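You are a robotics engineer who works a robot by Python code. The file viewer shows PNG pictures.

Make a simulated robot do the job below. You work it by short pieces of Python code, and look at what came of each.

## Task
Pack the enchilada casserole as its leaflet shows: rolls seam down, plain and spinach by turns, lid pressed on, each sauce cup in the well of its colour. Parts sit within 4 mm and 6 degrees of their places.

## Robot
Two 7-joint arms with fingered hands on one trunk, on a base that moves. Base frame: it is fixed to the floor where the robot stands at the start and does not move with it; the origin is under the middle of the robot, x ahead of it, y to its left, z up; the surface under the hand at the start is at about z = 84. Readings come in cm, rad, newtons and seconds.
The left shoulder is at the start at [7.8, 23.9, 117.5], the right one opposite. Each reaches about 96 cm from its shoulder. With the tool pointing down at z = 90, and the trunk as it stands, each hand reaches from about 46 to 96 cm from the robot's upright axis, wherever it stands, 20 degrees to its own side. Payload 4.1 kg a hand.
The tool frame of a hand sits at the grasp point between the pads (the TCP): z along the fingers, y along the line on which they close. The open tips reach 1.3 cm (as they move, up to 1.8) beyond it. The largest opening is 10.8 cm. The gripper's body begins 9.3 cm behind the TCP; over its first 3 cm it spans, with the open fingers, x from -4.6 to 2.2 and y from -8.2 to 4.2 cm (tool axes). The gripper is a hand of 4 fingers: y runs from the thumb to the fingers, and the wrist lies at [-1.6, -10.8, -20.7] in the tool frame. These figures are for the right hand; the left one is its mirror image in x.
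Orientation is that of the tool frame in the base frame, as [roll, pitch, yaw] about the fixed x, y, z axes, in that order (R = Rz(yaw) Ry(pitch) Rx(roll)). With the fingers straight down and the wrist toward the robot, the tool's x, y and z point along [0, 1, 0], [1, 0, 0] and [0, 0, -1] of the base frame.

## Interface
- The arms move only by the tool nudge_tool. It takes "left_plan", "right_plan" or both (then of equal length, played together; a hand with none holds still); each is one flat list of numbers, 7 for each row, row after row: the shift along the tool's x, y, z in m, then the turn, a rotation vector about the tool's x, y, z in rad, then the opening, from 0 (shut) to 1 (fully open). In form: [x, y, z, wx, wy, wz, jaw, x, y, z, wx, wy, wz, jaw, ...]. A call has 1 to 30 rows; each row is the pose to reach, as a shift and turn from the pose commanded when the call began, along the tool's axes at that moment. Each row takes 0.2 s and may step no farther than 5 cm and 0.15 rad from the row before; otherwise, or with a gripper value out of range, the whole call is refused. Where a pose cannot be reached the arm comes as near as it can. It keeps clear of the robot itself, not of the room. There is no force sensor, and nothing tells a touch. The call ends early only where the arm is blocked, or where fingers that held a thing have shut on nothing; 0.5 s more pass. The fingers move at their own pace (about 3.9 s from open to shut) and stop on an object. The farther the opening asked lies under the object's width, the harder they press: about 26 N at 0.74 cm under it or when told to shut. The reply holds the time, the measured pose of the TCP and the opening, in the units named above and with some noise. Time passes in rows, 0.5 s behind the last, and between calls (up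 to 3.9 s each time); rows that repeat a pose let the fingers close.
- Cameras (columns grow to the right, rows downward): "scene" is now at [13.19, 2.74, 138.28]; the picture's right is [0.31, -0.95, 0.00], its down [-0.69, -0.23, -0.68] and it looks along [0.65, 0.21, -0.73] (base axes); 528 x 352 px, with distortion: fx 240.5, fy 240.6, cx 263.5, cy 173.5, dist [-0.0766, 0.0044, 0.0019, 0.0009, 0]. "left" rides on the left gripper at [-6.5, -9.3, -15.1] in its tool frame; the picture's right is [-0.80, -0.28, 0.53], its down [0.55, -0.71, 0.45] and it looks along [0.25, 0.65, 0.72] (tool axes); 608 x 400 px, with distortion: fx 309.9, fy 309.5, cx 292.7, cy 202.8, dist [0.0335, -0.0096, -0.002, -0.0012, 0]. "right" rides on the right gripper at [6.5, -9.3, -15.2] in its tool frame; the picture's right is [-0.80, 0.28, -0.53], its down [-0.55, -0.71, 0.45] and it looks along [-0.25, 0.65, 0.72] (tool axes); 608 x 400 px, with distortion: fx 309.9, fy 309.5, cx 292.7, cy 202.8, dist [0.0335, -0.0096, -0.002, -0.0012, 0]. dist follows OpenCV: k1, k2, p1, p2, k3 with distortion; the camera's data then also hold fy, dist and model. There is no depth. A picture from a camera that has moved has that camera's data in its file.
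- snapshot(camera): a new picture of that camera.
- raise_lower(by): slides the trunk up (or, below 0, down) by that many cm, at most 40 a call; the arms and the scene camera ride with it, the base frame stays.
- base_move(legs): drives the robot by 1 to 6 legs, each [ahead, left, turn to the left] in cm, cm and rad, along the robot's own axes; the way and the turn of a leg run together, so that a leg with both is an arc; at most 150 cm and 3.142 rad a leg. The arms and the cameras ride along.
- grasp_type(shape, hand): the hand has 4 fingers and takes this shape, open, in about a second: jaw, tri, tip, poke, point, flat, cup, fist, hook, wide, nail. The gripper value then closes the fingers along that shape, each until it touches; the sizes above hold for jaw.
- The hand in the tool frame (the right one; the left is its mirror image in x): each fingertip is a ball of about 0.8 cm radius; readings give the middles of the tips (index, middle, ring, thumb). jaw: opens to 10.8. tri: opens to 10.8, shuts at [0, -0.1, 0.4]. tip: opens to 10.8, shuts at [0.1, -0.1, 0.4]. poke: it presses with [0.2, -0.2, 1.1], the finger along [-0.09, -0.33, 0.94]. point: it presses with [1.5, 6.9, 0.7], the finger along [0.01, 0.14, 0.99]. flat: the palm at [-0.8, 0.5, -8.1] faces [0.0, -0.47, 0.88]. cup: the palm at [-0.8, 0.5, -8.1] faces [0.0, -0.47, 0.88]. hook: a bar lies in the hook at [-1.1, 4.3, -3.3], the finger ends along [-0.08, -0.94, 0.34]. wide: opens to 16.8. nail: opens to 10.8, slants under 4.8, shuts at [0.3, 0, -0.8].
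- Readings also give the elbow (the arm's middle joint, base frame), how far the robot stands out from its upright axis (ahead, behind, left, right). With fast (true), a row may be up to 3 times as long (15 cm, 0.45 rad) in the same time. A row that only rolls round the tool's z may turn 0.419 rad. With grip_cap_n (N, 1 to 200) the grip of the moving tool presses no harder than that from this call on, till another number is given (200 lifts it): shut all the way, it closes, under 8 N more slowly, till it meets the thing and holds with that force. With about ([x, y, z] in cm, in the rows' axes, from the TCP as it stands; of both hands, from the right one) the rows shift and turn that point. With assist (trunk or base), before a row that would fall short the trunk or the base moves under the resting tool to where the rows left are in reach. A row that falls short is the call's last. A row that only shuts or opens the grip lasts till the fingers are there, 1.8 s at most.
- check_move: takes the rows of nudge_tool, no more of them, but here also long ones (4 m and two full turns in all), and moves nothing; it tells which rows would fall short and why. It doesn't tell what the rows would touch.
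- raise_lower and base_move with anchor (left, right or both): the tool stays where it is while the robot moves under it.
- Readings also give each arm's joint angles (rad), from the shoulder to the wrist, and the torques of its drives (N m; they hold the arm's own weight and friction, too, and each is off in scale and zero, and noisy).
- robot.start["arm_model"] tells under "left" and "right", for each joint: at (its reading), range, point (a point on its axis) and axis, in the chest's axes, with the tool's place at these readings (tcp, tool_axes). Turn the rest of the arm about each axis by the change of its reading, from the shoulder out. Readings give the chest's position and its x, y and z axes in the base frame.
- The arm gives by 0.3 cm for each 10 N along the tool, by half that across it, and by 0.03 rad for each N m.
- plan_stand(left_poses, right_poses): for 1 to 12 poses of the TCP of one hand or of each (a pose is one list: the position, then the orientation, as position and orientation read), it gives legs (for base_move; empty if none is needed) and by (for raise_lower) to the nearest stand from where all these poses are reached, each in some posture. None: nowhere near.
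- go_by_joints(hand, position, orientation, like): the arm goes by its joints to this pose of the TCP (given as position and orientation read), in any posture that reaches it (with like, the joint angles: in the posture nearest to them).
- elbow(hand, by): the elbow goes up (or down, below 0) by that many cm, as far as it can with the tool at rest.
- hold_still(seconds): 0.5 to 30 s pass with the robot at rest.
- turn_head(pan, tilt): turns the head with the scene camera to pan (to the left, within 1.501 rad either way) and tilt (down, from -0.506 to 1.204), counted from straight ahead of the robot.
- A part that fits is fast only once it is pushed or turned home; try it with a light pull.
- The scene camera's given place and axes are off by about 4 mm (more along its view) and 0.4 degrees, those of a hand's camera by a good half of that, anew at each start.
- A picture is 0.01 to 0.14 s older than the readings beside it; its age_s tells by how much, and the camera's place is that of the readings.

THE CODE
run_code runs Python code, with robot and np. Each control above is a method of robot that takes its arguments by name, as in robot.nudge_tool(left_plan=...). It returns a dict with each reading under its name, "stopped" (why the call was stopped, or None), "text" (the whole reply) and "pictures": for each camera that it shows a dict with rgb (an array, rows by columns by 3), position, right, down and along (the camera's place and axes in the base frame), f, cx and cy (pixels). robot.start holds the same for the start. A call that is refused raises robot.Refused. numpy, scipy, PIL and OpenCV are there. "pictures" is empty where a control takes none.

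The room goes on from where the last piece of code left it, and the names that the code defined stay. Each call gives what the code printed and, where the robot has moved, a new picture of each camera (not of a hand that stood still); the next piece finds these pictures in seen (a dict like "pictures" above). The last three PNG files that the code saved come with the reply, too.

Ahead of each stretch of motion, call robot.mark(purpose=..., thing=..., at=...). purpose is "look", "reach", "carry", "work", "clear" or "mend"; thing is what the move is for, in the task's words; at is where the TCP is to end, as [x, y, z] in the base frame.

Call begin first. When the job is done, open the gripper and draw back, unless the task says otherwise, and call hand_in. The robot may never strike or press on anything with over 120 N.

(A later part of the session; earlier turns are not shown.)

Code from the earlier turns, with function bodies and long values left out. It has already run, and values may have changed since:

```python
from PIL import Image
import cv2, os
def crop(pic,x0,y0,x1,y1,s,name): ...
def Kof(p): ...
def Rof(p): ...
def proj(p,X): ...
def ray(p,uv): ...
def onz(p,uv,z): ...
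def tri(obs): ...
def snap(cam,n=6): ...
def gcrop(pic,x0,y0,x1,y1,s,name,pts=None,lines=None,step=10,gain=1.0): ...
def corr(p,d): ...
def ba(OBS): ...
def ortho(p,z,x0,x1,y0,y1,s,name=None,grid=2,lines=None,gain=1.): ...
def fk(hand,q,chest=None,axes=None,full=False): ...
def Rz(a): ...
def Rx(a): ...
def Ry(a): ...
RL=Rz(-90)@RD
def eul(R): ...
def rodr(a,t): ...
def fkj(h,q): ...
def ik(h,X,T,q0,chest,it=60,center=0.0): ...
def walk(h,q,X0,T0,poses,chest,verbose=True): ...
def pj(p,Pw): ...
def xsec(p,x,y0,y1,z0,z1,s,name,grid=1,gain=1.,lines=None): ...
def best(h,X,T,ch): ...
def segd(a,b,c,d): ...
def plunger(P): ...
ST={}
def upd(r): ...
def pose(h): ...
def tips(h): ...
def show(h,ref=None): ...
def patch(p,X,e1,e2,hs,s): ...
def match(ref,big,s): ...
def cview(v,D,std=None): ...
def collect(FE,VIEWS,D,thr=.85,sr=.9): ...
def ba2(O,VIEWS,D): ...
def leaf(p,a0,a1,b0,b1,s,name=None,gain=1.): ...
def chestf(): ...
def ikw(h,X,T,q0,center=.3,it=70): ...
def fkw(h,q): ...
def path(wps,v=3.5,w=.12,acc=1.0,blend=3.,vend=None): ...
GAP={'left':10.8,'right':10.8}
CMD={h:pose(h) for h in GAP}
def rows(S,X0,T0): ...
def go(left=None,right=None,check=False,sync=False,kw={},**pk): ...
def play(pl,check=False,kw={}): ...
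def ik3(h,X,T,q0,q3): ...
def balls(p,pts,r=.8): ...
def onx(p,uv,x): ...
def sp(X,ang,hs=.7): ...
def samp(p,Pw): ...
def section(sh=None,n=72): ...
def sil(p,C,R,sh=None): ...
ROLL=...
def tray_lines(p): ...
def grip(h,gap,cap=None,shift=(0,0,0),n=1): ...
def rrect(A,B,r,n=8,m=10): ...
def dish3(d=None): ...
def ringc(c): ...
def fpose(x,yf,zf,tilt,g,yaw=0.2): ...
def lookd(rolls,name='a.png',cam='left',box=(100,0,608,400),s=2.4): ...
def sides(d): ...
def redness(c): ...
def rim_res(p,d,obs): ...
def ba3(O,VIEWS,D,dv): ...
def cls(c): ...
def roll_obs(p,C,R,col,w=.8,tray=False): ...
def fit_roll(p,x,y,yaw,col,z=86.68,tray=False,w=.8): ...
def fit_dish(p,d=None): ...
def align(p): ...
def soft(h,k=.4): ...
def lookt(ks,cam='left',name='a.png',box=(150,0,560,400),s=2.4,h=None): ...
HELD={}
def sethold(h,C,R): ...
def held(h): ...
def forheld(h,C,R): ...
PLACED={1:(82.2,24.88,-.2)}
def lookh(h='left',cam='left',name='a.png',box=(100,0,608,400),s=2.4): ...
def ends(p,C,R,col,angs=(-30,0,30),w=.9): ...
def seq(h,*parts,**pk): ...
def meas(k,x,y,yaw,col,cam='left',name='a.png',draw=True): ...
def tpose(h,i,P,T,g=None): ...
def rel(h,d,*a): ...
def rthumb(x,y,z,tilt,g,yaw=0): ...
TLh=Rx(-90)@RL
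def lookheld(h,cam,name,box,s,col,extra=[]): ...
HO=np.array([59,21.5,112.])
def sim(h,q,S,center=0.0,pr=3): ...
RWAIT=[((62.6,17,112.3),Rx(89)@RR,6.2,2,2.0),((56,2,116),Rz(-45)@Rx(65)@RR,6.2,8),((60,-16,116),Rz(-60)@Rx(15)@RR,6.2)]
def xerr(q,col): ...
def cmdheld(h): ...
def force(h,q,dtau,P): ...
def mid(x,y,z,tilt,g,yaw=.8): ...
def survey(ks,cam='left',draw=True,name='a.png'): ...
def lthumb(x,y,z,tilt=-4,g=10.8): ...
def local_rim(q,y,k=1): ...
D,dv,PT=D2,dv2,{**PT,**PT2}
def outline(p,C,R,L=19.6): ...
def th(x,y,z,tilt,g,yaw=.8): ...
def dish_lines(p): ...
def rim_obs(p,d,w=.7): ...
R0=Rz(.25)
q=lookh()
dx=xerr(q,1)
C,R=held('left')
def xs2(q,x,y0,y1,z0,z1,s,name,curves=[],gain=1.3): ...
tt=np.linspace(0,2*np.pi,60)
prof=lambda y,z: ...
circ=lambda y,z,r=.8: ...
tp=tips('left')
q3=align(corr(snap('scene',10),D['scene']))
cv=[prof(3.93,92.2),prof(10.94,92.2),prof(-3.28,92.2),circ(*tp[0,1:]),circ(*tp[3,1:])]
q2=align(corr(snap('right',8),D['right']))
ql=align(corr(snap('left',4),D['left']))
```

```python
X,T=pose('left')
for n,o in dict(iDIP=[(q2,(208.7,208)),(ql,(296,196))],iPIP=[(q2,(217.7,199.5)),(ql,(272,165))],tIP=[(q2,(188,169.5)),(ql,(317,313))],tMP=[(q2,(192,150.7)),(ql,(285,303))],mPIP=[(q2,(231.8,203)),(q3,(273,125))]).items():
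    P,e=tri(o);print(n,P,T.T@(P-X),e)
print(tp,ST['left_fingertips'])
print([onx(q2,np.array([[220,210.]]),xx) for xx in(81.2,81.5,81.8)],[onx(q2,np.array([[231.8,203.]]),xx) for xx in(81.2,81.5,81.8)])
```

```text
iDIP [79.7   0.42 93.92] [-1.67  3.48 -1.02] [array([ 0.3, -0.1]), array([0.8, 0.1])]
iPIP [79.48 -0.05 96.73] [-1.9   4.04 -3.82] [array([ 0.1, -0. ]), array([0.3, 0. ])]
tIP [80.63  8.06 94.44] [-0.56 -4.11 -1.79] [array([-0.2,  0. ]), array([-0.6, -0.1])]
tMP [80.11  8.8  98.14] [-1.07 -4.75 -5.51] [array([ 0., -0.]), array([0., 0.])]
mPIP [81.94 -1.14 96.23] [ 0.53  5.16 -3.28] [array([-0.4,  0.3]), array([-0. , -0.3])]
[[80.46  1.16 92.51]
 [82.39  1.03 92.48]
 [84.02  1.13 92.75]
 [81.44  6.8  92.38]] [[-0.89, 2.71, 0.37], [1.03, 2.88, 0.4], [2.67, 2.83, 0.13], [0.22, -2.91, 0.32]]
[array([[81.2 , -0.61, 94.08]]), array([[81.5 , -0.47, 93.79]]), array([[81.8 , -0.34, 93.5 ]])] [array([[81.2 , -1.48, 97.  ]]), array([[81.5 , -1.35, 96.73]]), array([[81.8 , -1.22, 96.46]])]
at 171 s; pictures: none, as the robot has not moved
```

```python
tt2=np.linspace(0,2*np.pi,240);PR=np.c_[2.275*np.sign(np.cos(tt2))*abs(np.cos(tt2))**(2/2.4),1.88*np.sign(np.sin(tt2))*abs(np.sin(tt2))**(2/2.4)]
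def sdr(P,y,z=86.68):
    d=P-[y,z];ins=(abs(d[:,0])/2.275)**2.4+(abs(d[:,1])/1.88)**2.4<1
    return np.linalg.norm(d[:,None]-PR,axis=2).min(1)*np.where(ins,-1,1)
def hand2(X,T,g):
    e=(g-4.1)/2;s=np.linspace(0,2,17)
    F=np.array([[2.85+e,.4,.8],[4.3+.78*e,-.9-.15*e,.87],[5.15+.5*e,-3.3-.2*e,.92]]);H=np.array([[-2.9-e,.3,.8],[-4.05-.78*e,-1.8-.1*e,.95],[-4.7-.4*e,-5.5,1.2]])
    o=[]
    for A in(F,H):
        A=np.array([np.interp(s,[0,1,2],A[:,k]) for k in range(3)]).T
        o.append(((X+np.c_[0*s,A[:,:2]]@T.T)[:,1:],A[:,2]))
    return o
def clr(p,y,part,z=86.68):
    P,r=hand2(*p[:3])[part];return (sdr(P,y,z)-r).min()
for y in(3.8,3.95,4.1,4.25):
  for z in(86.68,86.9):
    X,T,_=forheld('left',(82.1,y,z),R0)
    print(y,z,[(g,round(clr((X,T,g),-3.28,0),2),round(clr((X,T,g),10.94,1),2)) for g in(4.1,5.0)])
for yr in(4.1,4.3,4.6,5.0,5.4,5.8,6.2):
    best=[]
    for tilt in range(0,34,2):
        for g in(4.6,5,5.4,6,7):
            for zf in(86.7,86.95,87.2):
                p=fpose(82.1,yr-3.05,zf,tilt,g);c=(clr(p,-3.28,0),clr(p,10.94,1),clr(p,yr,1));best.append((round(min(c),2),tilt,g,zf,np.round(c,2)))
    best.sort(key=lambda a:-a[0]);print(yr,best[0],[b for b in best if b[3]<87][0])
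```

```text
3.8 86.68 [(4.1, np.float64(0.1), np.float64(0.59)), (5.0, np.float64(-0.13), np.float64(0.29))]
3.8 86.9 [(4.1, np.float64(0.23), np.float64(0.71)), (5.0, np.float64(0.02), np.float64(0.4))]
3.95 86.68 [(4.1, np.float64(0.22), np.float64(0.47)), (5.0, np.float64(-0.01), np.float64(0.16))]
3.95 86.9 [(4.1, np.float64(0.35), np.float64(0.59)), (5.0, np.float64(0.13), np.float64(0.28))]
4.1 86.68 [(4.1, np.float64(0.35), np.float64(0.34)), (5.0, np.float64(0.11), np.float64(0.03))]
4.1 86.9 [(4.1, np.float64(0.47), np.float64(0.47)), (5.0, np.float64(0.24), np.float64(0.15))]
4.25 86.68 [(4.1, np.float64(0.48), np.float64(0.22)), (5.0, np.float64(0.23), np.float64(-0.1))]
4.25 86.9 [(4.1, np.float64(0.59), np.float64(0.34)), (5.0, np.float64(0.36), np.float64(0.02))]
4.1 (np.float64(0.23), 2, 5, 87.2, array([0.29, 0.23, 0.55])) (np.float64(0.12), 2, 5, 86.95, array([0.14, 0.12, 0.5 ]))
4.3 (np.float64(0.31), 6, 5, 87.2, array([0.32, 0.31, 0.65])) (np.float64(0.19), 6, 5, 86.95, array([0.19, 0.21, 0.56]))
4.6 (np.float64(0.46), 18, 7, 87.2, array([0.46, 0.72, 2.99])) (np.float64(0.33), 18, 7, 86.95, array([0.33, 0.48, 2.85]))
5.0 (np.float64(0.73), 20, 7, 87.2, array([0.73, 0.94, 3.08])) (np.float64(0.6), 20, 7, 86.95, array([0.6 , 0.69, 2.93]))
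5.4 (np.float64(0.99), 22, 7, 87.2, array([0.99, 1.18, 3.17])) (np.float64(0.86), 22, 7, 86.95, array([0.86, 0.93, 3.01]))
5.8 (np.float64(1.23), 24, 7, 87.2, array([1.23, 1.44, 3.27])) (np.float64(1.09), 24, 7, 86.95, array([1.09, 1.19, 3.1 ]))
6.2 (np.float64(1.45), 26, 7, 87.2, array([1.45, 1.7 , 3.37])) (np.float64(1.3), 26, 7, 86.95, array([1.3 , 1.45, 3.19]))
at 171 s; pictures: none, as the robot has not moved
```

```python
c=cmdheld('left');print(c)
play({'left':seq('left',[forheld('left',(c[0]-.02,3.97,89.5),R0)+(1,1.3),forheld('left',(c[0]-.02,3.97,86.72),R0)+(0,.8)],('g',4.9,1))})
show('left');print(tips('left'))
q=meas(5,82.1,4.05,.4,1,'left','a.png');print(local_rim(q,4))
q2=survey([4,7],'right',name='b.png');meas(5,82.1,4.05,.4,1,'right',draw=False);
```

```text
[82.1  3.9 92.2]
rows 8
["left joints allow a turn about the tool's z of: [0.524, -2.793]"]
left t 173.7 X [81.43  4.08 87.37] rot [-1.87 -0.14  1.32] gap 4.8 
  q [0.963, 0.394, -0.846, 1.216, 1.332, -1.058, -0.623] elbow [57.38, 39.01, 110.39] 
  tau [24.21, 5.83, 8.48, 4.7, -0.27, 0.75, 0.17] chest [10.86, 17.57, 127.88] 
  tips [[-0.96, 3.23, 0.4], [1.01, 3.22, 0.39], [2.79, 3.25, 0.02], [0.36, -3.28, 0.34]]
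[[80.55  0.82 87.07]
 [82.51  0.87 87.09]
 [84.29  0.9  87.46]
 [81.72  7.35 86.92]]
5 left ['L edge: y 4.05 yaw 0.0 n22 x[-8.5,8.5] mad 0.01', 'R edge: y 4.04 yaw 0.0 n15 x[-8.5,8.5] mad 0.00'] ends [array([-9.79, -9.8 , -9.8 ]), array([10.01,  9.97, 10.02])]
0.0
rim obs [19  0 27  0]
4 slot 10.83 ['L edge: y 11.19 yaw 2.0 n5 x[-'] dx near [nan nan nan] far [nan nan nan]
7 slot -3.18 ['L edge: y -3.30 yaw -0.6 n25 x'] dx near [  nan -0.04  0.11] far [ 0.04 -0.11 -0.08]
5 right ['L edge: y 4.17 yaw 0.1 n25 x[-8.5,5.5] mad 0.03', 'R edge: y 3.94 yaw -0.5 n13 x[-7.5,-1.5] mad 0.03'] ends [array([-9.83, -9.95, -9.79]), array([nan, nan, nan])]
at 174 s; pictures: scene, left, a.png, b.png
```

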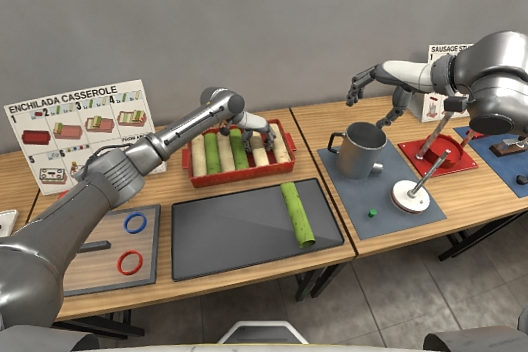

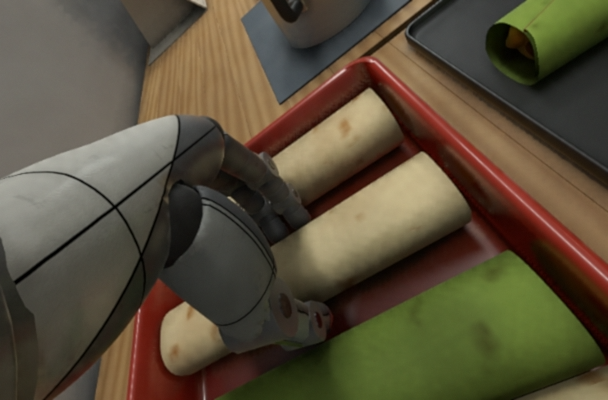

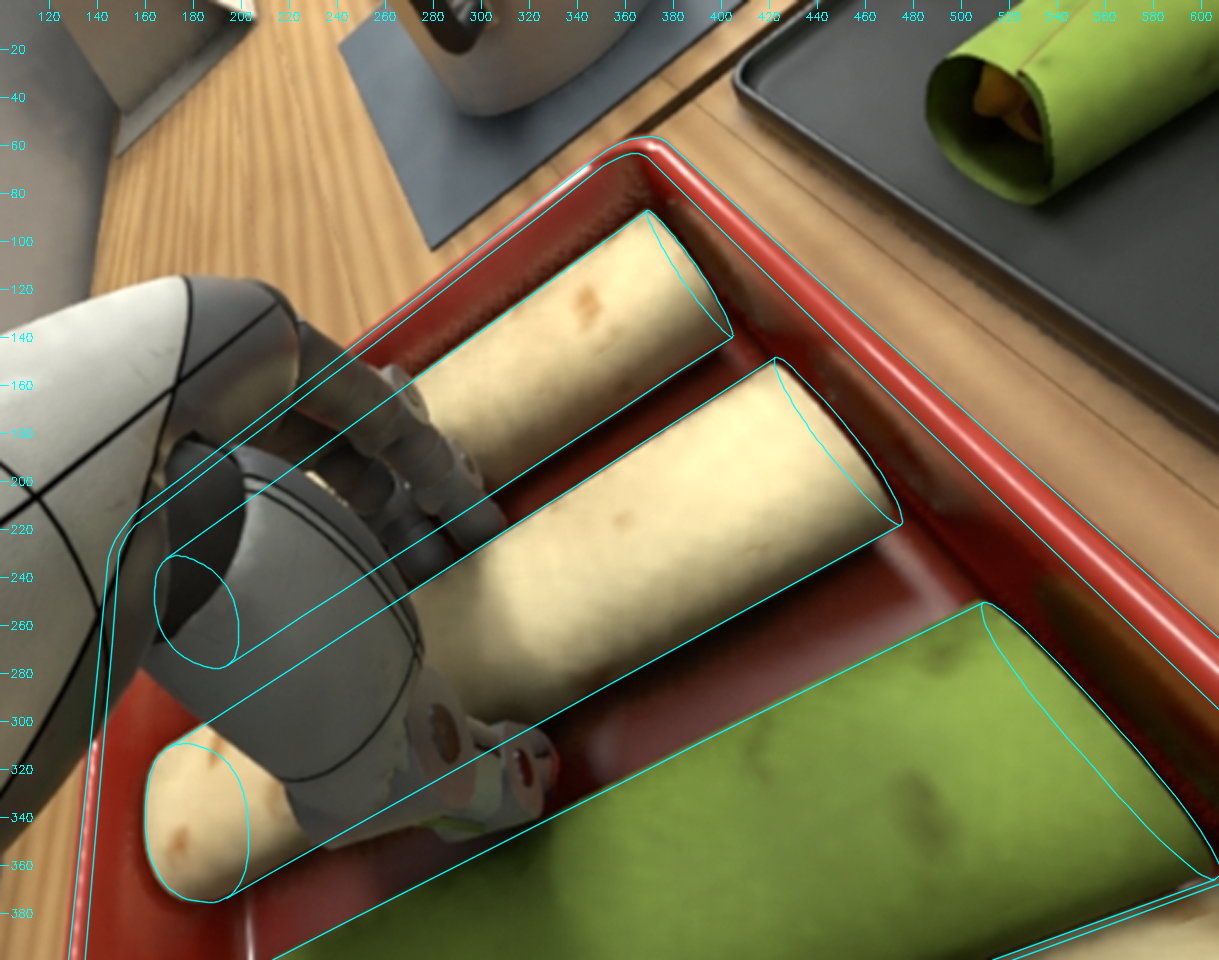

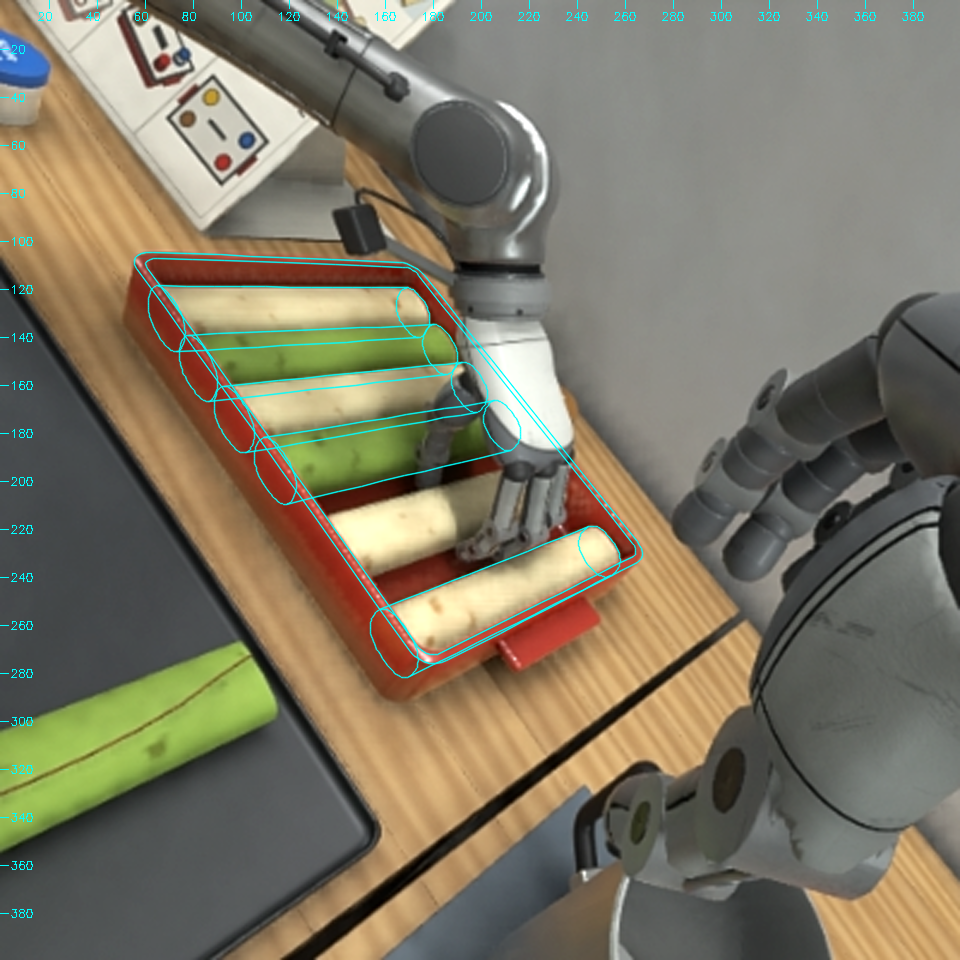

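```python
X,T=CMD['left'];f0=X+T@np.array([.6,4.9/2+.75,.4]);print(f0)
xf=f0[0]-.05
W=[fpose(xf,1.0,87.15,2,4.9,1.3)+(1,1.6),fpose(xf,1.3,87.15,7,4.9,1.4)+(1,1.8),fpose(xf,1.6,87.1,13,5.3,1.6)+(1,1.8),fpose(xf,2.0,87.0,19,5.8,1.8)+(1,1.8),fpose(xf,2.6,86.85,25,6.3,2.0)+(0,1.3)]
S=path([(X,T,4.9)]+W)
for p in S:
    yf=(p[0]+p[1]@np.array([.6,p[2]/2+.75,.4]))[1];print(round(yf,2),round(p[2],2),np.round([clr(p,-3.28,0),clr(p,10.94,1),clr(p,max(4.05,yf+3.08),1)],2))
robot.mark(purpose='work',thing='plain roll, slide it into the fifth place',at=[float(v) for v in W[-1][0]])
play({'left':S})
print(tips('left'))
q=meas(5,82.1,5.7,.2,1,'left','a.png');print(local_rim(q,5.7))
q2=survey([4,7],'right',name='b.png');meas(5,82.1,5.7,.2,1,'right',draw=False);
```

```text
[82.02  0.74 87.03]
0.83 4.9 [0.1  0.26 0.21]
0.95 4.9 [0.16 0.33 0.36]
1.05 4.9 [0.2  0.37 0.42]
1.16 4.9 [0.23 0.39 0.46]
1.27 4.92 [0.26 0.39 0.52]
1.36 4.99 [0.29 0.36 0.64]
1.46 5.12 [0.33 0.32 0.83]
1.56 5.25 [0.36 0.32 1.01]
1.66 5.38 [0.4  0.34 1.18]
1.78 5.53 [0.44 0.39 1.39]
1.92 5.7 [0.49 0.48 1.61]
2.06 5.85 [0.53 0.58 1.8 ]
2.23 6.0 [0.59 0.71 1.99]
2.47 6.2 [0.66 0.92 2.25]
2.6 6.3 [0.7  1.04 2.37]
rows 15
["left joints allow a turn about the tool's z of: [0.349, -2.269]"]
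[[80.48  2.66 86.95]
 [82.36  2.72 86.75]
 [84.08  2.6  87.28]
 [81.57  9.78 90.14]]
5 left ['L edge: y 6.20 yaw -1.3 n7 x[-2.5,8.5] mad 0.02', 'R edge: y 6.12 yaw -1.4 n9 x[-6,1] mad 0.00'] ends [array([  nan, -9.79, -9.8 ]), array([ 9.89, 10.  , 10.14])]
-0.01
rim obs [28  0 36  0]
4 slot 10.83 ['R edge: y 11.05 yaw -0.5 n21 x'] dx near [nan nan nan] far [nan nan nan]
7 slot -3.18 ['L edge: y -3.27 yaw -0.6 n28 x'] dx near [  nan -0.04  0.11] far [-0.03 -0.11 -0.07]
5 right ['L edge: y 5.72 yaw -0.9 n27 x[-8.5,5.5] mad 0.03', 'R edge: y 5.55 yaw -1.0 n12 x[-7.5,-1.5] mad 0.01'] ends [array([-9.83, -9.95, -9.8 ]), array([nan, nan, nan])]
at 177 s; pictures: scene, left, a.png, b.png
```

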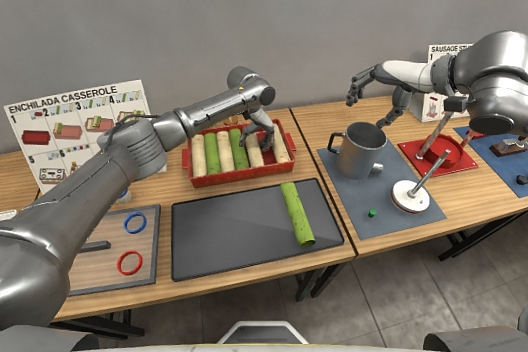

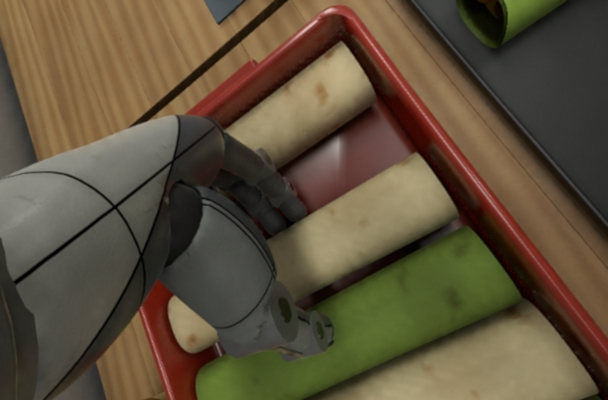

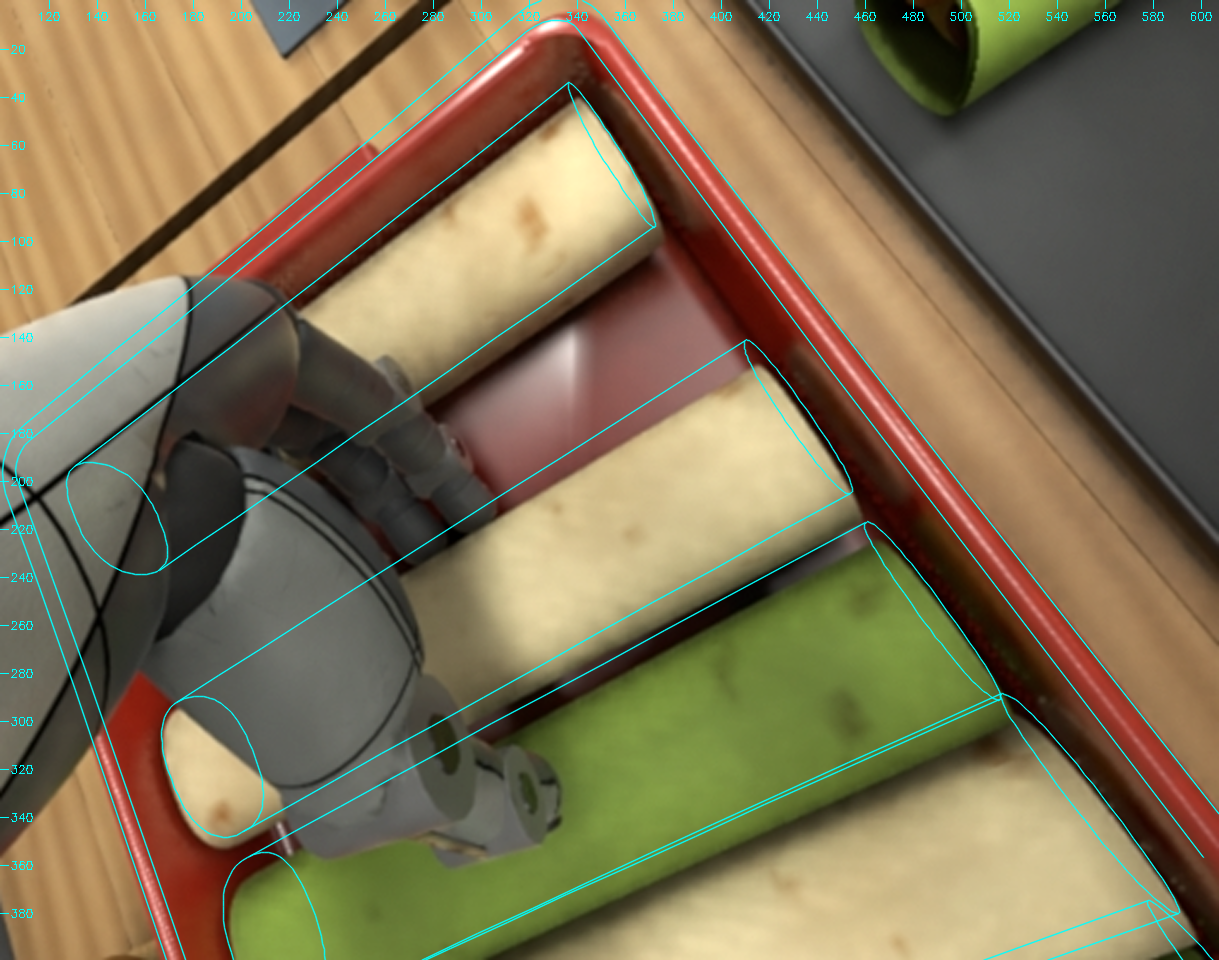

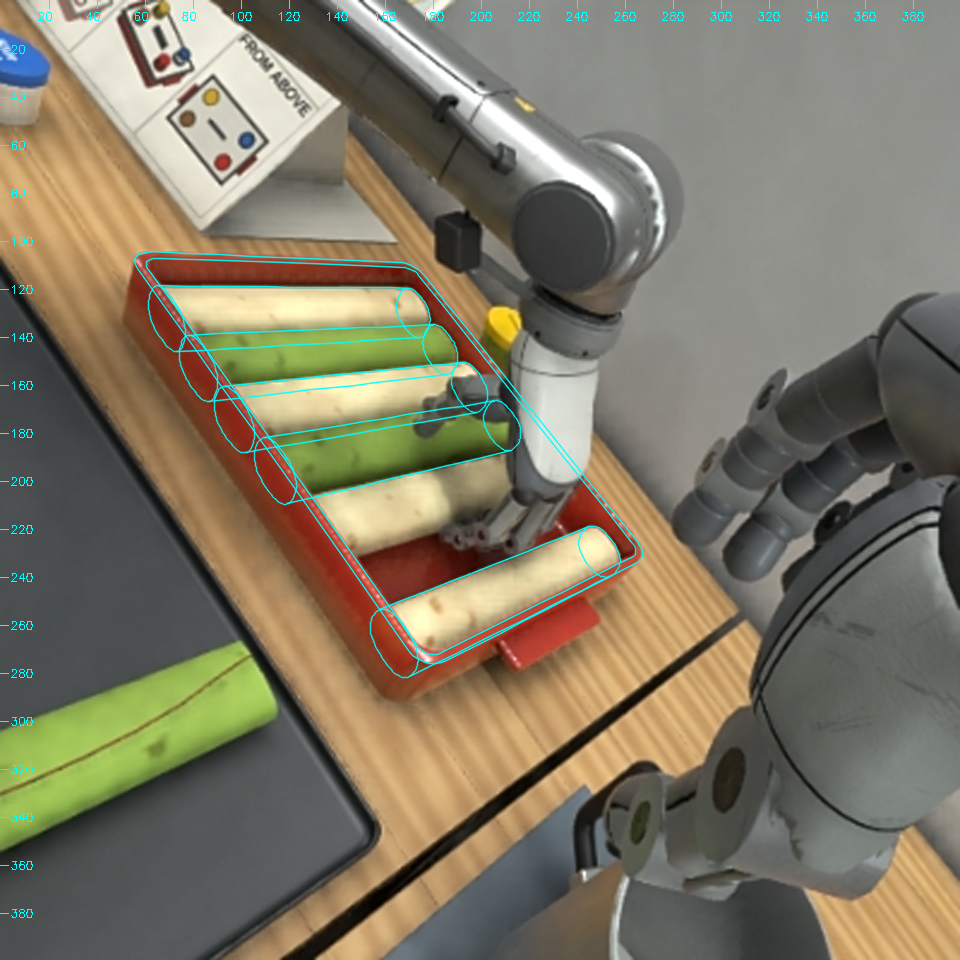

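```python
go(left=[fpose(xf,3.17,86.8,25,6.3,3.6)+(0,.4)])
print(tips('left'))
q=corr(snap('left',5),D['left']);print(fit_dish(q))
for k,a in {4:PLACED[4],5:(82.15,6.22,0),7:PLACED[7]}.items(): print(k,fit_roll(q,*a,1 if k%2 else 2,w=.6),ends(q,(a[0],a[1],86.68),Rz(a[2]),1 if k%2 else 2))
PLACED[5]=(82.18,6.22,0)
gcrop(q,100,0,608,400,2.4,'a.png',lines=dish_lines(q)[:2]+sum([outline(q,(a[0],a[1],86.68),Rz(a[2]),19.85) for a in PLACED.values()],[]),step=20,gain=1.3)
q2=survey([4,5,7],'right',name='b.png')
print(RWAIT,HO)
```

```text
rows 3
["left joints allow a turn about the tool's z of: [0.349, -2.269]"]
[[80.46  3.01 87.02]
 [82.37  3.18 86.84]
 [84.06  3.06 87.38]
 [81.32 10.15 90.25]]
(array([82.  , 10.28,  0.35]), array([ 9, 38,  0, 13]))
4 ['L edge: y 10.86 yaw 0.5 n22 x[-8,3] mad 0.00', 'R edge: y 10.66 yaw 0.8 n12 x[-8,1] mad 0.00'] [array([-9.97, -9.97, -9.96]), array([9.79,  nan,  nan])]
5 ['L edge: y 6.17 yaw 0.8 n13 x[-8,1] mad 0.00', 'R edge: y 6.08 yaw 0.6 n15 x[-8.5,1] mad 0.01'] [array([-9.87, -9.87, -9.87]), array([9.87, 9.86, 9.88])]
7 ['R edge: y -3.38 yaw -0.3 n18 x[-8.5,0] mad 0.01'] [array([-9.98, -9.99, -9.98]), array([nan, nan, nan])]
rim obs [29  0 36  0]
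4 slot 10.83 ['R edge: y 11.44 yaw 0.6 n6 x[-'] dx near [nan nan nan] far [nan nan nan]
5 slot 6.16 ['L edge: y 6.21 yaw 0.8 n24 x[-', 'R edge: y 6.05 yaw 0.5 n9 x[-7'] dx near [0.1  0.01 0.09] far [nan nan nan]
7 slot -3.18 ['L edge: y -3.30 yaw -0.2 n30 x'] dx near [  nan -0.03  0.11] far [-0.02 -0.1  -0.13]
[((62.6, 17, 112.3), array([[-1.  ,  0.  ,  0.  ],
       [ 0.  ,  0.02,  1.  ],
       [ 0.  ,  1.  , -0.02]]), 6.2, 2, 2.0), ((56, 2, 116), array([[-0.71,  0.3 ,  0.64],
       [ 0.71,  0.3 ,  0.64],
       [ 0.  ,  0.91, -0.42]]), 6.2, 8), ((60, -16, 116), array([[-0.5 ,  0.84,  0.22],
       [ 0.87,  0.48,  0.13],
       [ 0.  ,  0.26, -0.97]]), 6.2)] [ 59.   21.5 112. ]
at 178 s; pictures: scene, left, a.png, b.png
```

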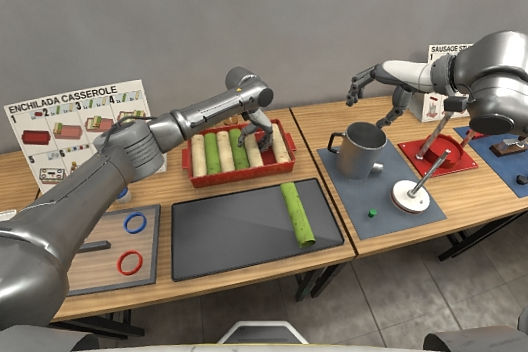

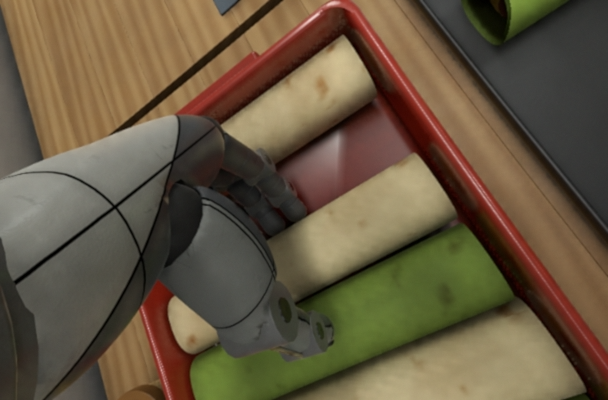

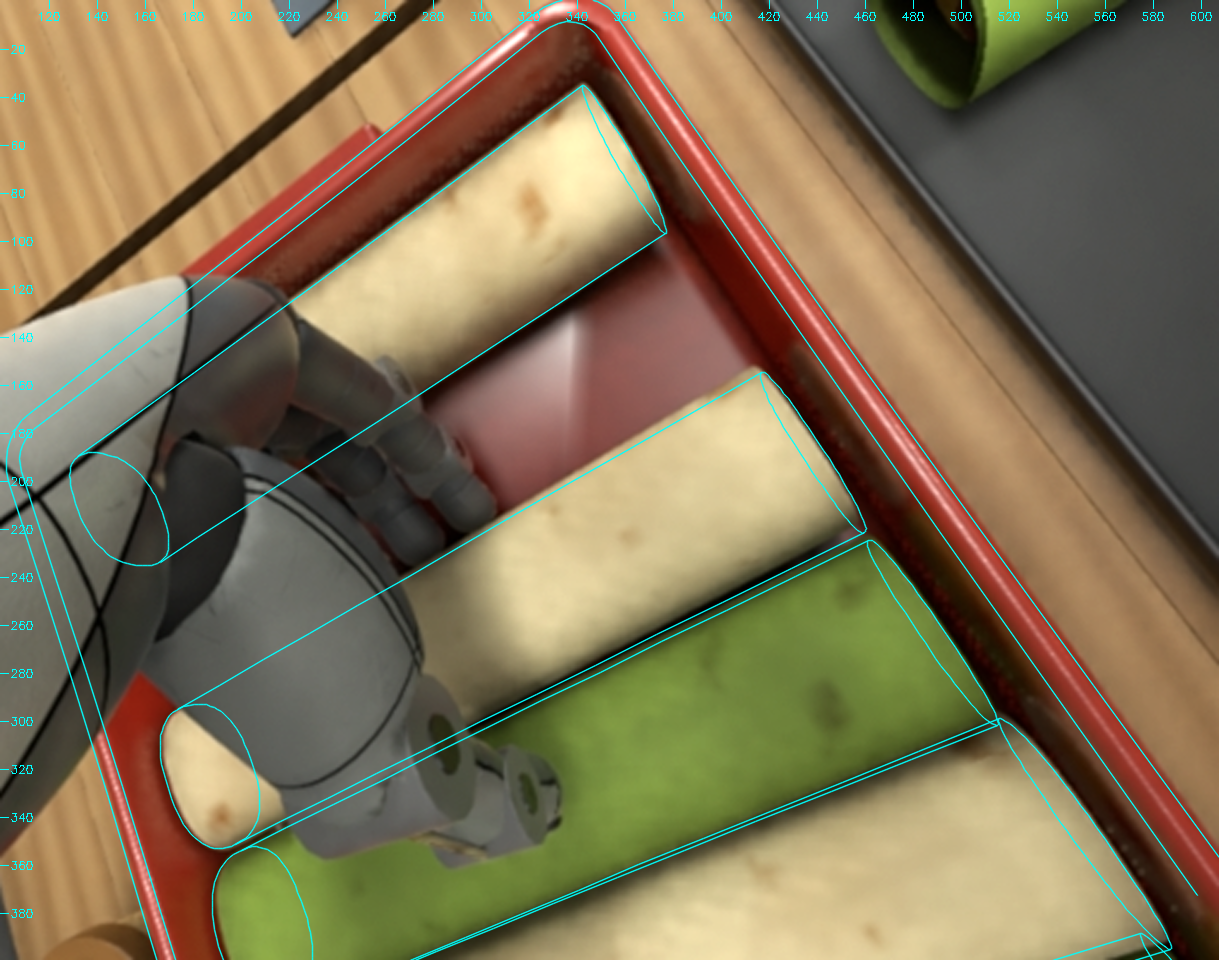

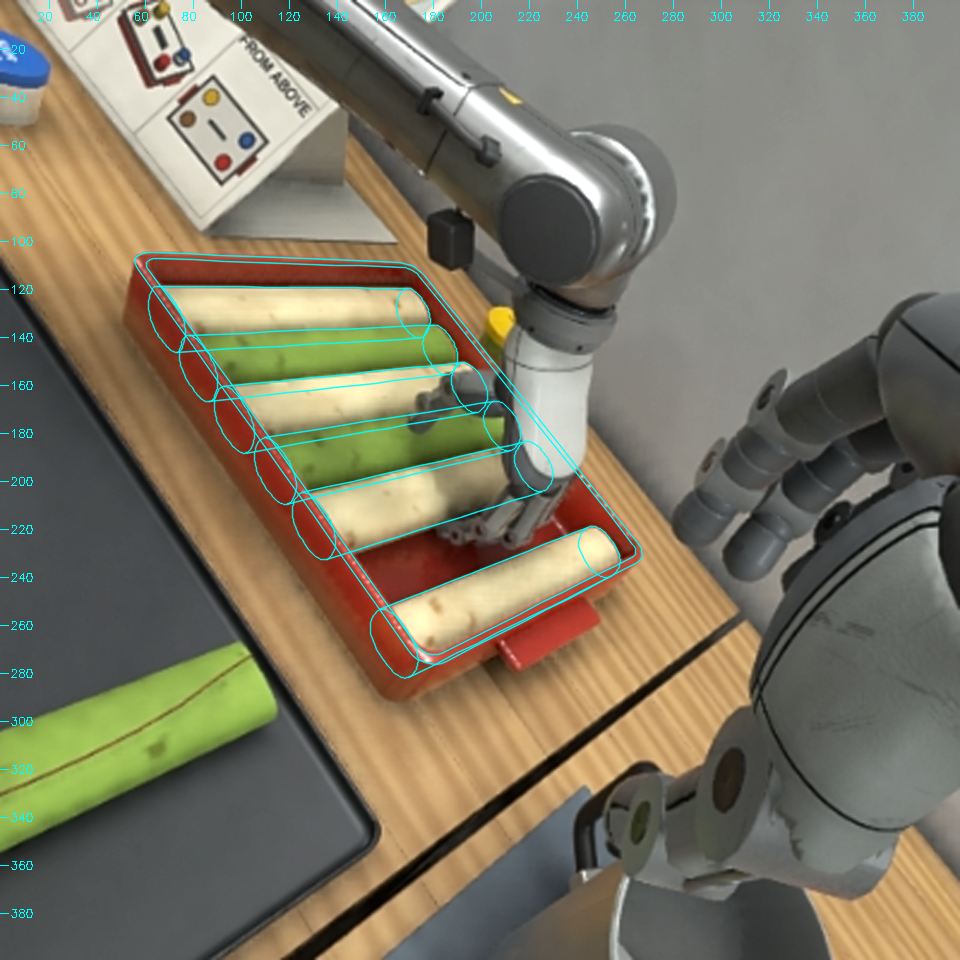

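```python
PLACED[5]=(82.17,6.18,.7)
for cam in('scene','right'):
    qq=corr(snap(cam,6),D[cam]);print(cam,fit_roll(qq,54.9,-1.87,.3,2,86.3,True,.6),ends(qq,(54.9,-1.87,86.3),Rz(.3),2))
print(ROLL[6],HELD['right'],HELD['left'])
x,y,yaw=54.85,-1.87,.3
WR=[rthumb(x+4.6,y-4.2,99,4,5.8,yaw-8)+(4,),rthumb(x+4.6,y-3.6,90.5,2,5.6,yaw-1)]
WL=[fpose(xf,2.3,87.6,24,6.3,3)+(.6,),fpose(xf-.5,3,93,18,6.3,2)+(2,),(np.array([70,29,106.]),Rx(-35)@RL,6.6,8),(HO+[-1.2,8.5,0],TLh,6.6)]
SR=path([(*CMD['right'],GAP['right'])]+WR);SL=path([(*CMD['left'],GAP['left'])]+WL)
print(len(SR),len(SL))
qr,pm,zl=sim('right',ST['right_joint angles'],SR,0,3);print(pm,zl)
ql_,pm,zl=sim('left',ST['left_joint angles'],SL,0,3);print(pm,zl)
g=rthumb(x+4.6,y-3.45,86.3,2,5.3,yaw-1)
HELD['right']=(g[1].T@(np.array([x,y,86.3])-g[0]),g[1].T@Rz(yaw))
W2=[g,forheld('right',(x,y+.3,89.5),Rz(yaw))+(1.5,1.2),forheld('right',(55.5,12,97),Rx(22))+(6,),forheld('right',HO,Rx(90))]
qr2,pm,zl=sim('right',qr,path([SR[-1]]+W2),0,3);print(pm,zl)
print(sim('right',qr2,path([W2[-1]]+[((63.6,17,112.3),)+RWAIT[0][1:]]+RWAIT[1:]),0,0))
```

```text
scene ['R edge: y -1.83 yaw 0.5 n33 x[-8.5,8.5] mad 0.05'] [array([-9.8 , -9.87,   nan]), array([ nan, 9.33,  nan])]
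right ['L edge: y -1.73 yaw 0.6 n17 x[0.5,8.5] mad 0.02', 'R edge: y -1.84 yaw 0.5 n20 x[-1,8.5] mad 0.01'] [array([nan, nan, nan]), array([9.51, 9.5 , 9.65])]
[54.75, -1.87, 0.3] (array([ 3.56, -0.06,  0.11]), array([[-1.  , -0.  ,  0.  ],
       [-0.  ,  1.  ,  0.03],
       [-0.  ,  0.03, -1.  ]])) (array([ 0.73, -0.03,  0.6 ]), array([[ 1.  ,  0.02,  0.  ],
       [ 0.02, -1.  ,  0.03],
       [ 0.  , -0.03, -1.  ]]))
14 24
   [ 59.95 -15.71 115.57] e 0.0 mg 0.10 [ 0.91  1.55 -0.84  2.42  1.21 -0.69  0.56] elbow [ 18.84 -45.47 132.16] pl 21
   [ 59.86 -12.15 111.28] e 0.0 mg 0.14 [ 0.95  1.44 -0.92  2.37  1.36 -0.69  0.25] elbow [ 22.57 -44.96 129.78] pl 18
   [ 59.72  -7.19 105.3 ] e 0.0 mg 0.24 [ 1.01  1.25 -1.02  2.27  1.56 -0.77 -0.15] elbow [ 28.66 -42.98 126.3 ] pl 15
   [59.52 -2.59 98.37] e 0.0 mg 0.39 [ 1.03  1.04 -1.12  2.13  1.67 -0.89 -0.49] elbow [ 34.67 -39.29 122.16] pl 12
   [59.17 -1.91 91.46] e 0.0 mg 0.48 [ 0.98  0.95 -1.19  2.03  1.64 -0.9  -0.66] elbow [ 35.9  -37.46 118.53] pl 12
   [59.14 -1.88 90.88] e 0.0 mg 0.49 [ 0.98  0.94 -1.2   2.02  1.64 -0.9  -0.67] elbow [ 35.97 -37.3  118.24] pl 12
11.5 107.3
   [81.18  6.05 89.2 ] e 0.0 mg 0.65 [ 1.15  0.3  -1.03  1.08  1.21 -1.36 -0.4 ] elbow [ 59.4   32.83 115.1 ] pl 54
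   [81.04  5.98 91.32] e 0.0 mg 0.64 [ 1.15  0.34 -1.    1.16  1.23 -1.37 -0.39] elbow [ 59.77  34.34 115.5 ] pl 55
   [79.78  8.58 95.61] e 0.0 mg 0.65 [ 1.07  0.5  -0.89  1.43  1.28 -1.36 -0.35] elbow [ 59.73  41.2  115.  ] pl 60
   [76.08 16.31 99.54] e 0.0 mg 0.71 [ 0.82  0.76 -0.65  1.8   1.45 -1.22 -0.42] elbow [ 54.97  54.07 112.13] pl 71
   [ 71.93  24.71 103.88] e 0.0 mg 0.55 [ 0.5   0.95 -0.3   1.96  1.82 -1.08 -0.69] elbow [ 46.6  63.8 110.3] pl 83
   [ 67.54  29.06 107.17] e 0.0 mg 0.53 [ 0.23  0.91  0.01  1.99  2.18 -1.07 -0.96] elbow [ 38.88  66.42 106.16] pl 83
   [ 62.98  29.58 109.45] e 0.0 mg 0.44 [ 0.05  0.72  0.19  2.01  2.42 -1.11 -1.13] elbow [ 32.65  63.62 100.02] pl 84
   [ 58.8   29.92 111.51] e 0.0 mg 0.25 [-0.05  0.52  0.28  2.02  2.61 -1.17 -1.25] elbow [27.45 58.7  95.2 ] pl 84
   [ 57.8  30.  112. ] e 0.0 mg 0.21 [-0.07  0.47  0.29  2.02  2.66 -1.19 -1.27] elbow [26.27 57.28 94.25] pl 84
54.3 94.2
   [59.14 -1.88 90.18] e 0.0 mg 0.50 [ 0.97  0.93 -1.2   2.01  1.63 -0.9  -0.68] elbow [ 35.94 -37.18 117.85] pl 12
   [59.14 -1.83 87.58] e 0.0 mg 0.54 [ 0.94  0.91 -1.23  1.97  1.6  -0.88 -0.71] elbow [ 35.87 -36.67 116.41] pl 12
   [59.14 -1.74 88.09] e 0.0 mg 0.53 [ 0.94  0.91 -1.22  1.98  1.61 -0.88 -0.7 ] elbow [ 35.92 -36.74 116.67] pl 12
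   [59.15 -1.58 89.05] e 0.0 mg 0.52 [ 0.96  0.92 -1.21  1.99  1.61 -0.89 -0.69] elbow [ 36.01 -36.86 117.14] pl 12
   [59.2  -0.39 90.53] e 0.0 mg 0.50 [ 0.96  0.91 -1.19  2.01  1.64 -0.88 -0.67] elbow [ 36.27 -36.77 117.4 ] pl 12
   [59.53  6.51 94.37] e 0.0 mg 0.49 [ 0.95  0.84 -1.12  2.02  1.73 -0.8  -0.67] elbow [ 37.56 -35.04 115.78] pl 13
   [60.34 13.28 99.63] e 0.0 mg 0.55 [ 0.86  0.73 -0.95  1.97  1.96 -0.72 -0.86] elbow [ 37.53 -32.55 111.41] pl 14
   [ 61.4   16.1  104.04] e 0.0 mg 0.62 [ 0.69  0.58 -0.71  1.84  2.24 -0.8  -1.15] elbow [ 35.54 -28.65 104.81] pl 17
   [ 62.45  18.9  108.46] e 0.0 mg 0.43 [ 0.58  0.36 -0.53  1.7   2.43 -0.92 -1.36] elbow [ 34.31 -21.7   99.17] pl 22
   [ 63.23  20.95 111.69] e 0.0 mg 0.32 [ 0.53  0.18 -0.42  1.57  2.54 -1.01 -1.48] elbow [ 33.95 -15.31  96.62] pl 27
   [ 63.29  21.13 111.97] e 0.0 mg 0.31 [ 0.53  0.16 -0.42  1.56  2.55 -1.02 -1.49] elbow [ 33.94 -14.74  96.48] pl 27
11.7 96.5
(array([ 2.59,  1.24, -2.55,  2.3 ,  2.84,  0.11, -0.74]), np.float64(19.4), np.float64(96.5))
at 178 s; pictures: none, as the robot has not moved
```

```python
robot.mark(purpose='reach',thing='last spinach roll (seam up) on the tray',at=[59.1,-1.85,86.6])
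SR=path([(*CMD['right'],GAP['right'])]+WR,v=2.2,w=.075,acc=.7);print(len(SR),len(SL))
SR=[(*CMD['right'],GAP['right'])]*max(0,len(SL)-len(SR))+SR
play({'left':SL,'right':SR})
show('right');show('left')
q=lookt([6],'right','a.png',(60,0,500,400));print(ends(q,(54.75,-1.87,86.3),Rz(.3),2))
q3=survey([1,2,3,4,5,7],'scene',name='c.png')
```

```text
19 24
rows 24
["left joints allow a turn about the tool's z of: [2.443, -1.745]", "right joints allow a turn about the tool's z of: [2.269, -2.967]"]
right t 184.0 X [58.99 -1.93 90.87] rot [ 2.1  -0.13 -0.72] gap 5.7 
  q [0.962, 0.932, -1.183, 2.009, 1.635, -0.909, -0.686] elbow [35.62, -36.89, 118.02] 
  tau [17.74, 9.21, 10.06, 4.34, -0.44, 0.44, -0.14] chest [10.86, 17.74, 127.97] 
  tips [[0.93, 3.63, 0.43], [-0.99, 3.57, 0.47], [-2.76, 3.53, 0.0], [-0.23, -3.53, 0.27]]
left t 184.0 X [ 57.68  30.18 111.89] rot [-90.22   0.    -0.36] gap 6.54 
  q [-0.052, 0.387, 0.351, 2.016, 2.583, -1.248, -1.197] elbow [26.52, 54.68, 92.46] 
  tau [6.54, 8.78, 4.33, 6.59, 1.38, 0.49, 0.17] chest [10.86, 17.74, 127.97] 
  tips [[-0.78, 4.03, 0.34], [0.91, 3.94, 0.42], [2.74, 4.1, -0.04], [0.34, -4.16, 0.24]]
6 ['L edge: y -1.79 yaw 0.6 n34 x[-8.5,8] mad 0.01', 'R edge: y -1.91 yaw 0.6 n20 x[-8.5,4.5] mad 0.00']
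[array([nan, nan, nan]), array([nan, nan, nan])]
rim obs [50  0 14 13]
1 slot 24.84 ['L edge: y 24.68 yaw 0.8 n8 x[-', 'R edge: y 24.67 yaw 0.7 n8 x[-'] dx near [nan nan nan] far [nan nan nan]
2 slot 20.17 ['L edge: y 20.18 yaw 1.5 n6 x[-'] dx near [nan nan nan] far [nan nan nan]
3 slot 15.50 ['L edge: y 15.55 yaw 0.9 n6 x[-', 'R edge: y 15.43 yaw 0.4 n7 x[-'] dx near [nan nan nan] far [nan nan nan]
4 slot 10.83 ['L edge: y 10.92 yaw 0.6 n6 x[-', 'R edge: y 10.80 yaw 1.2 n9 x[-'] dx near [nan nan nan] far [nan nan nan]
5 slot 6.16 ['L edge: y 6.19 yaw 0.8 n6 x[-6'] dx near [nan nan nan] far [nan nan nan]
7 slot -3.18 ['R edge: y -3.28 yaw -0.0 n27 x'] dx near [ nan  nan 0.23] far [-0.4  -0.37   nan]
at 184 s; pictures: scene, right, left, a.png, c.png
```

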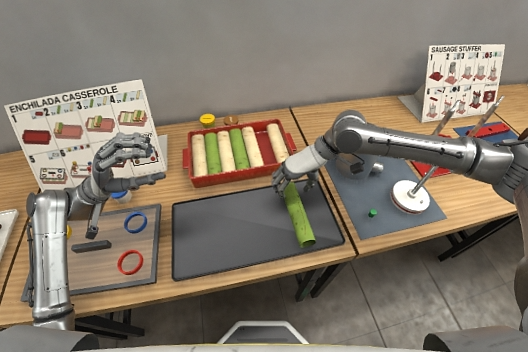

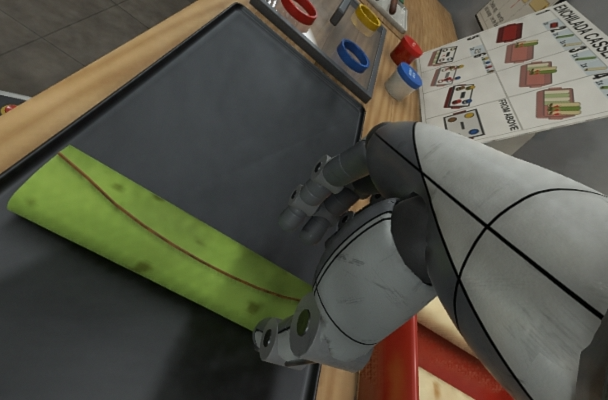

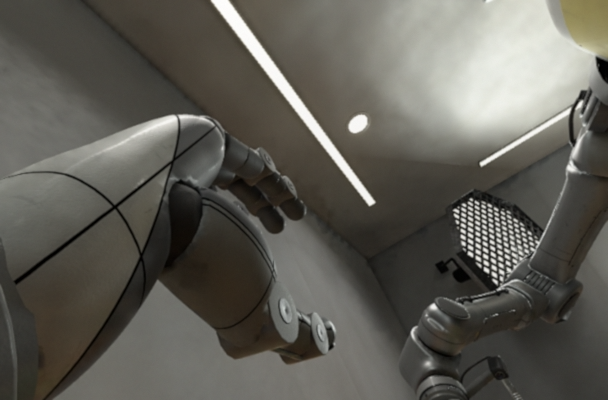

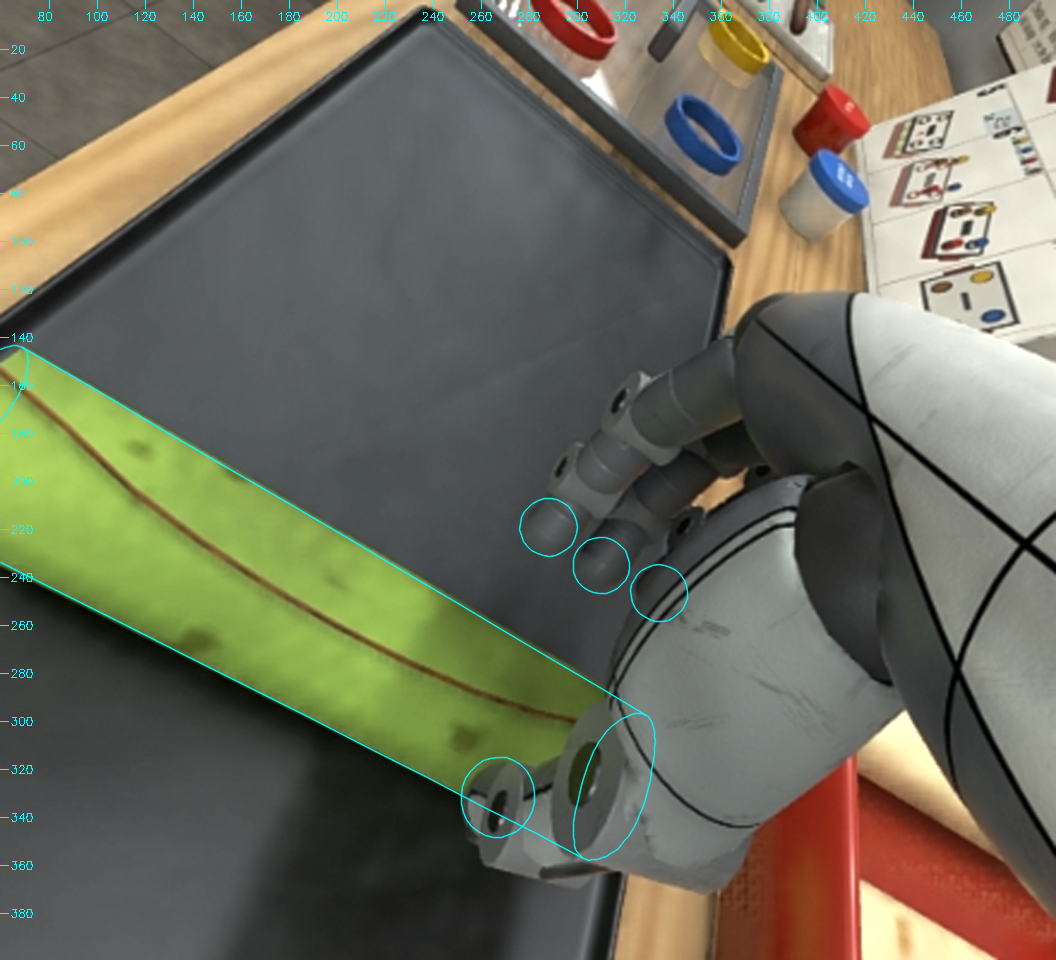

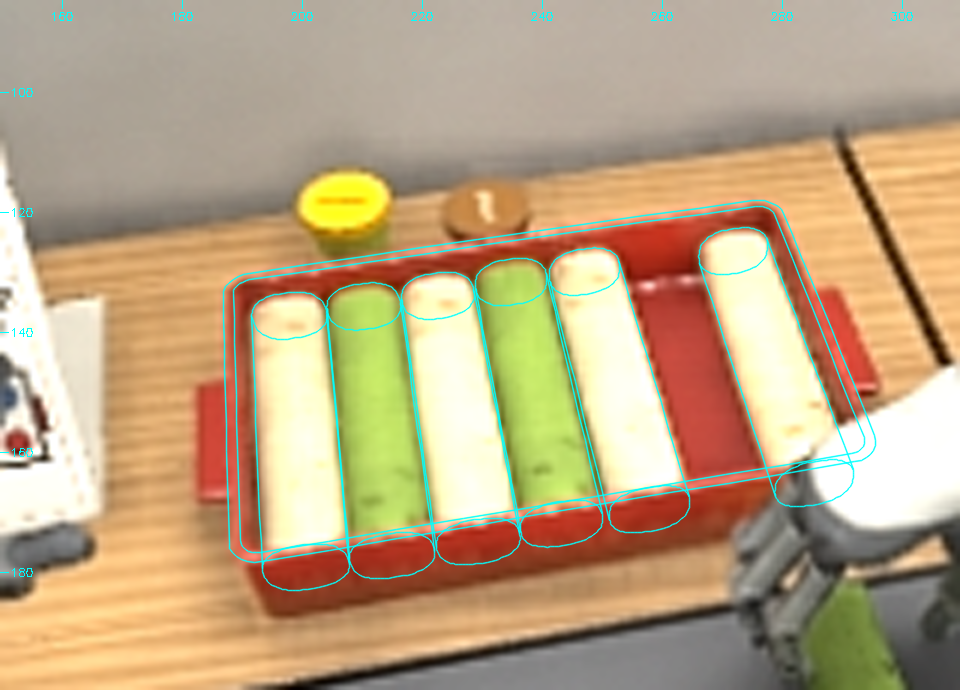

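```python
gcrop(q,0,100,200,300,5,'a.png',lines=outline(q,(54.75,-1.85,86.3),Rz(.6),19.83),step=20,gain=1.3)
print(ends(q,(54.75,-1.85,86.3),Rz(.6),2,(-70,-50,-30,0),w=.6),ends(q,(54.75,-1.85,86.3),Rz(.6),2,(-70,-50,-30,0),w=1.4))
VIEWS_lid_side=q
```

```text
[array([nan, nan, nan, nan]), array([nan, nan, nan, nan])] [array([nan, nan, nan, nan]), array([nan, nan, nan, nan])]
at 184 s; pictures: a.png
```

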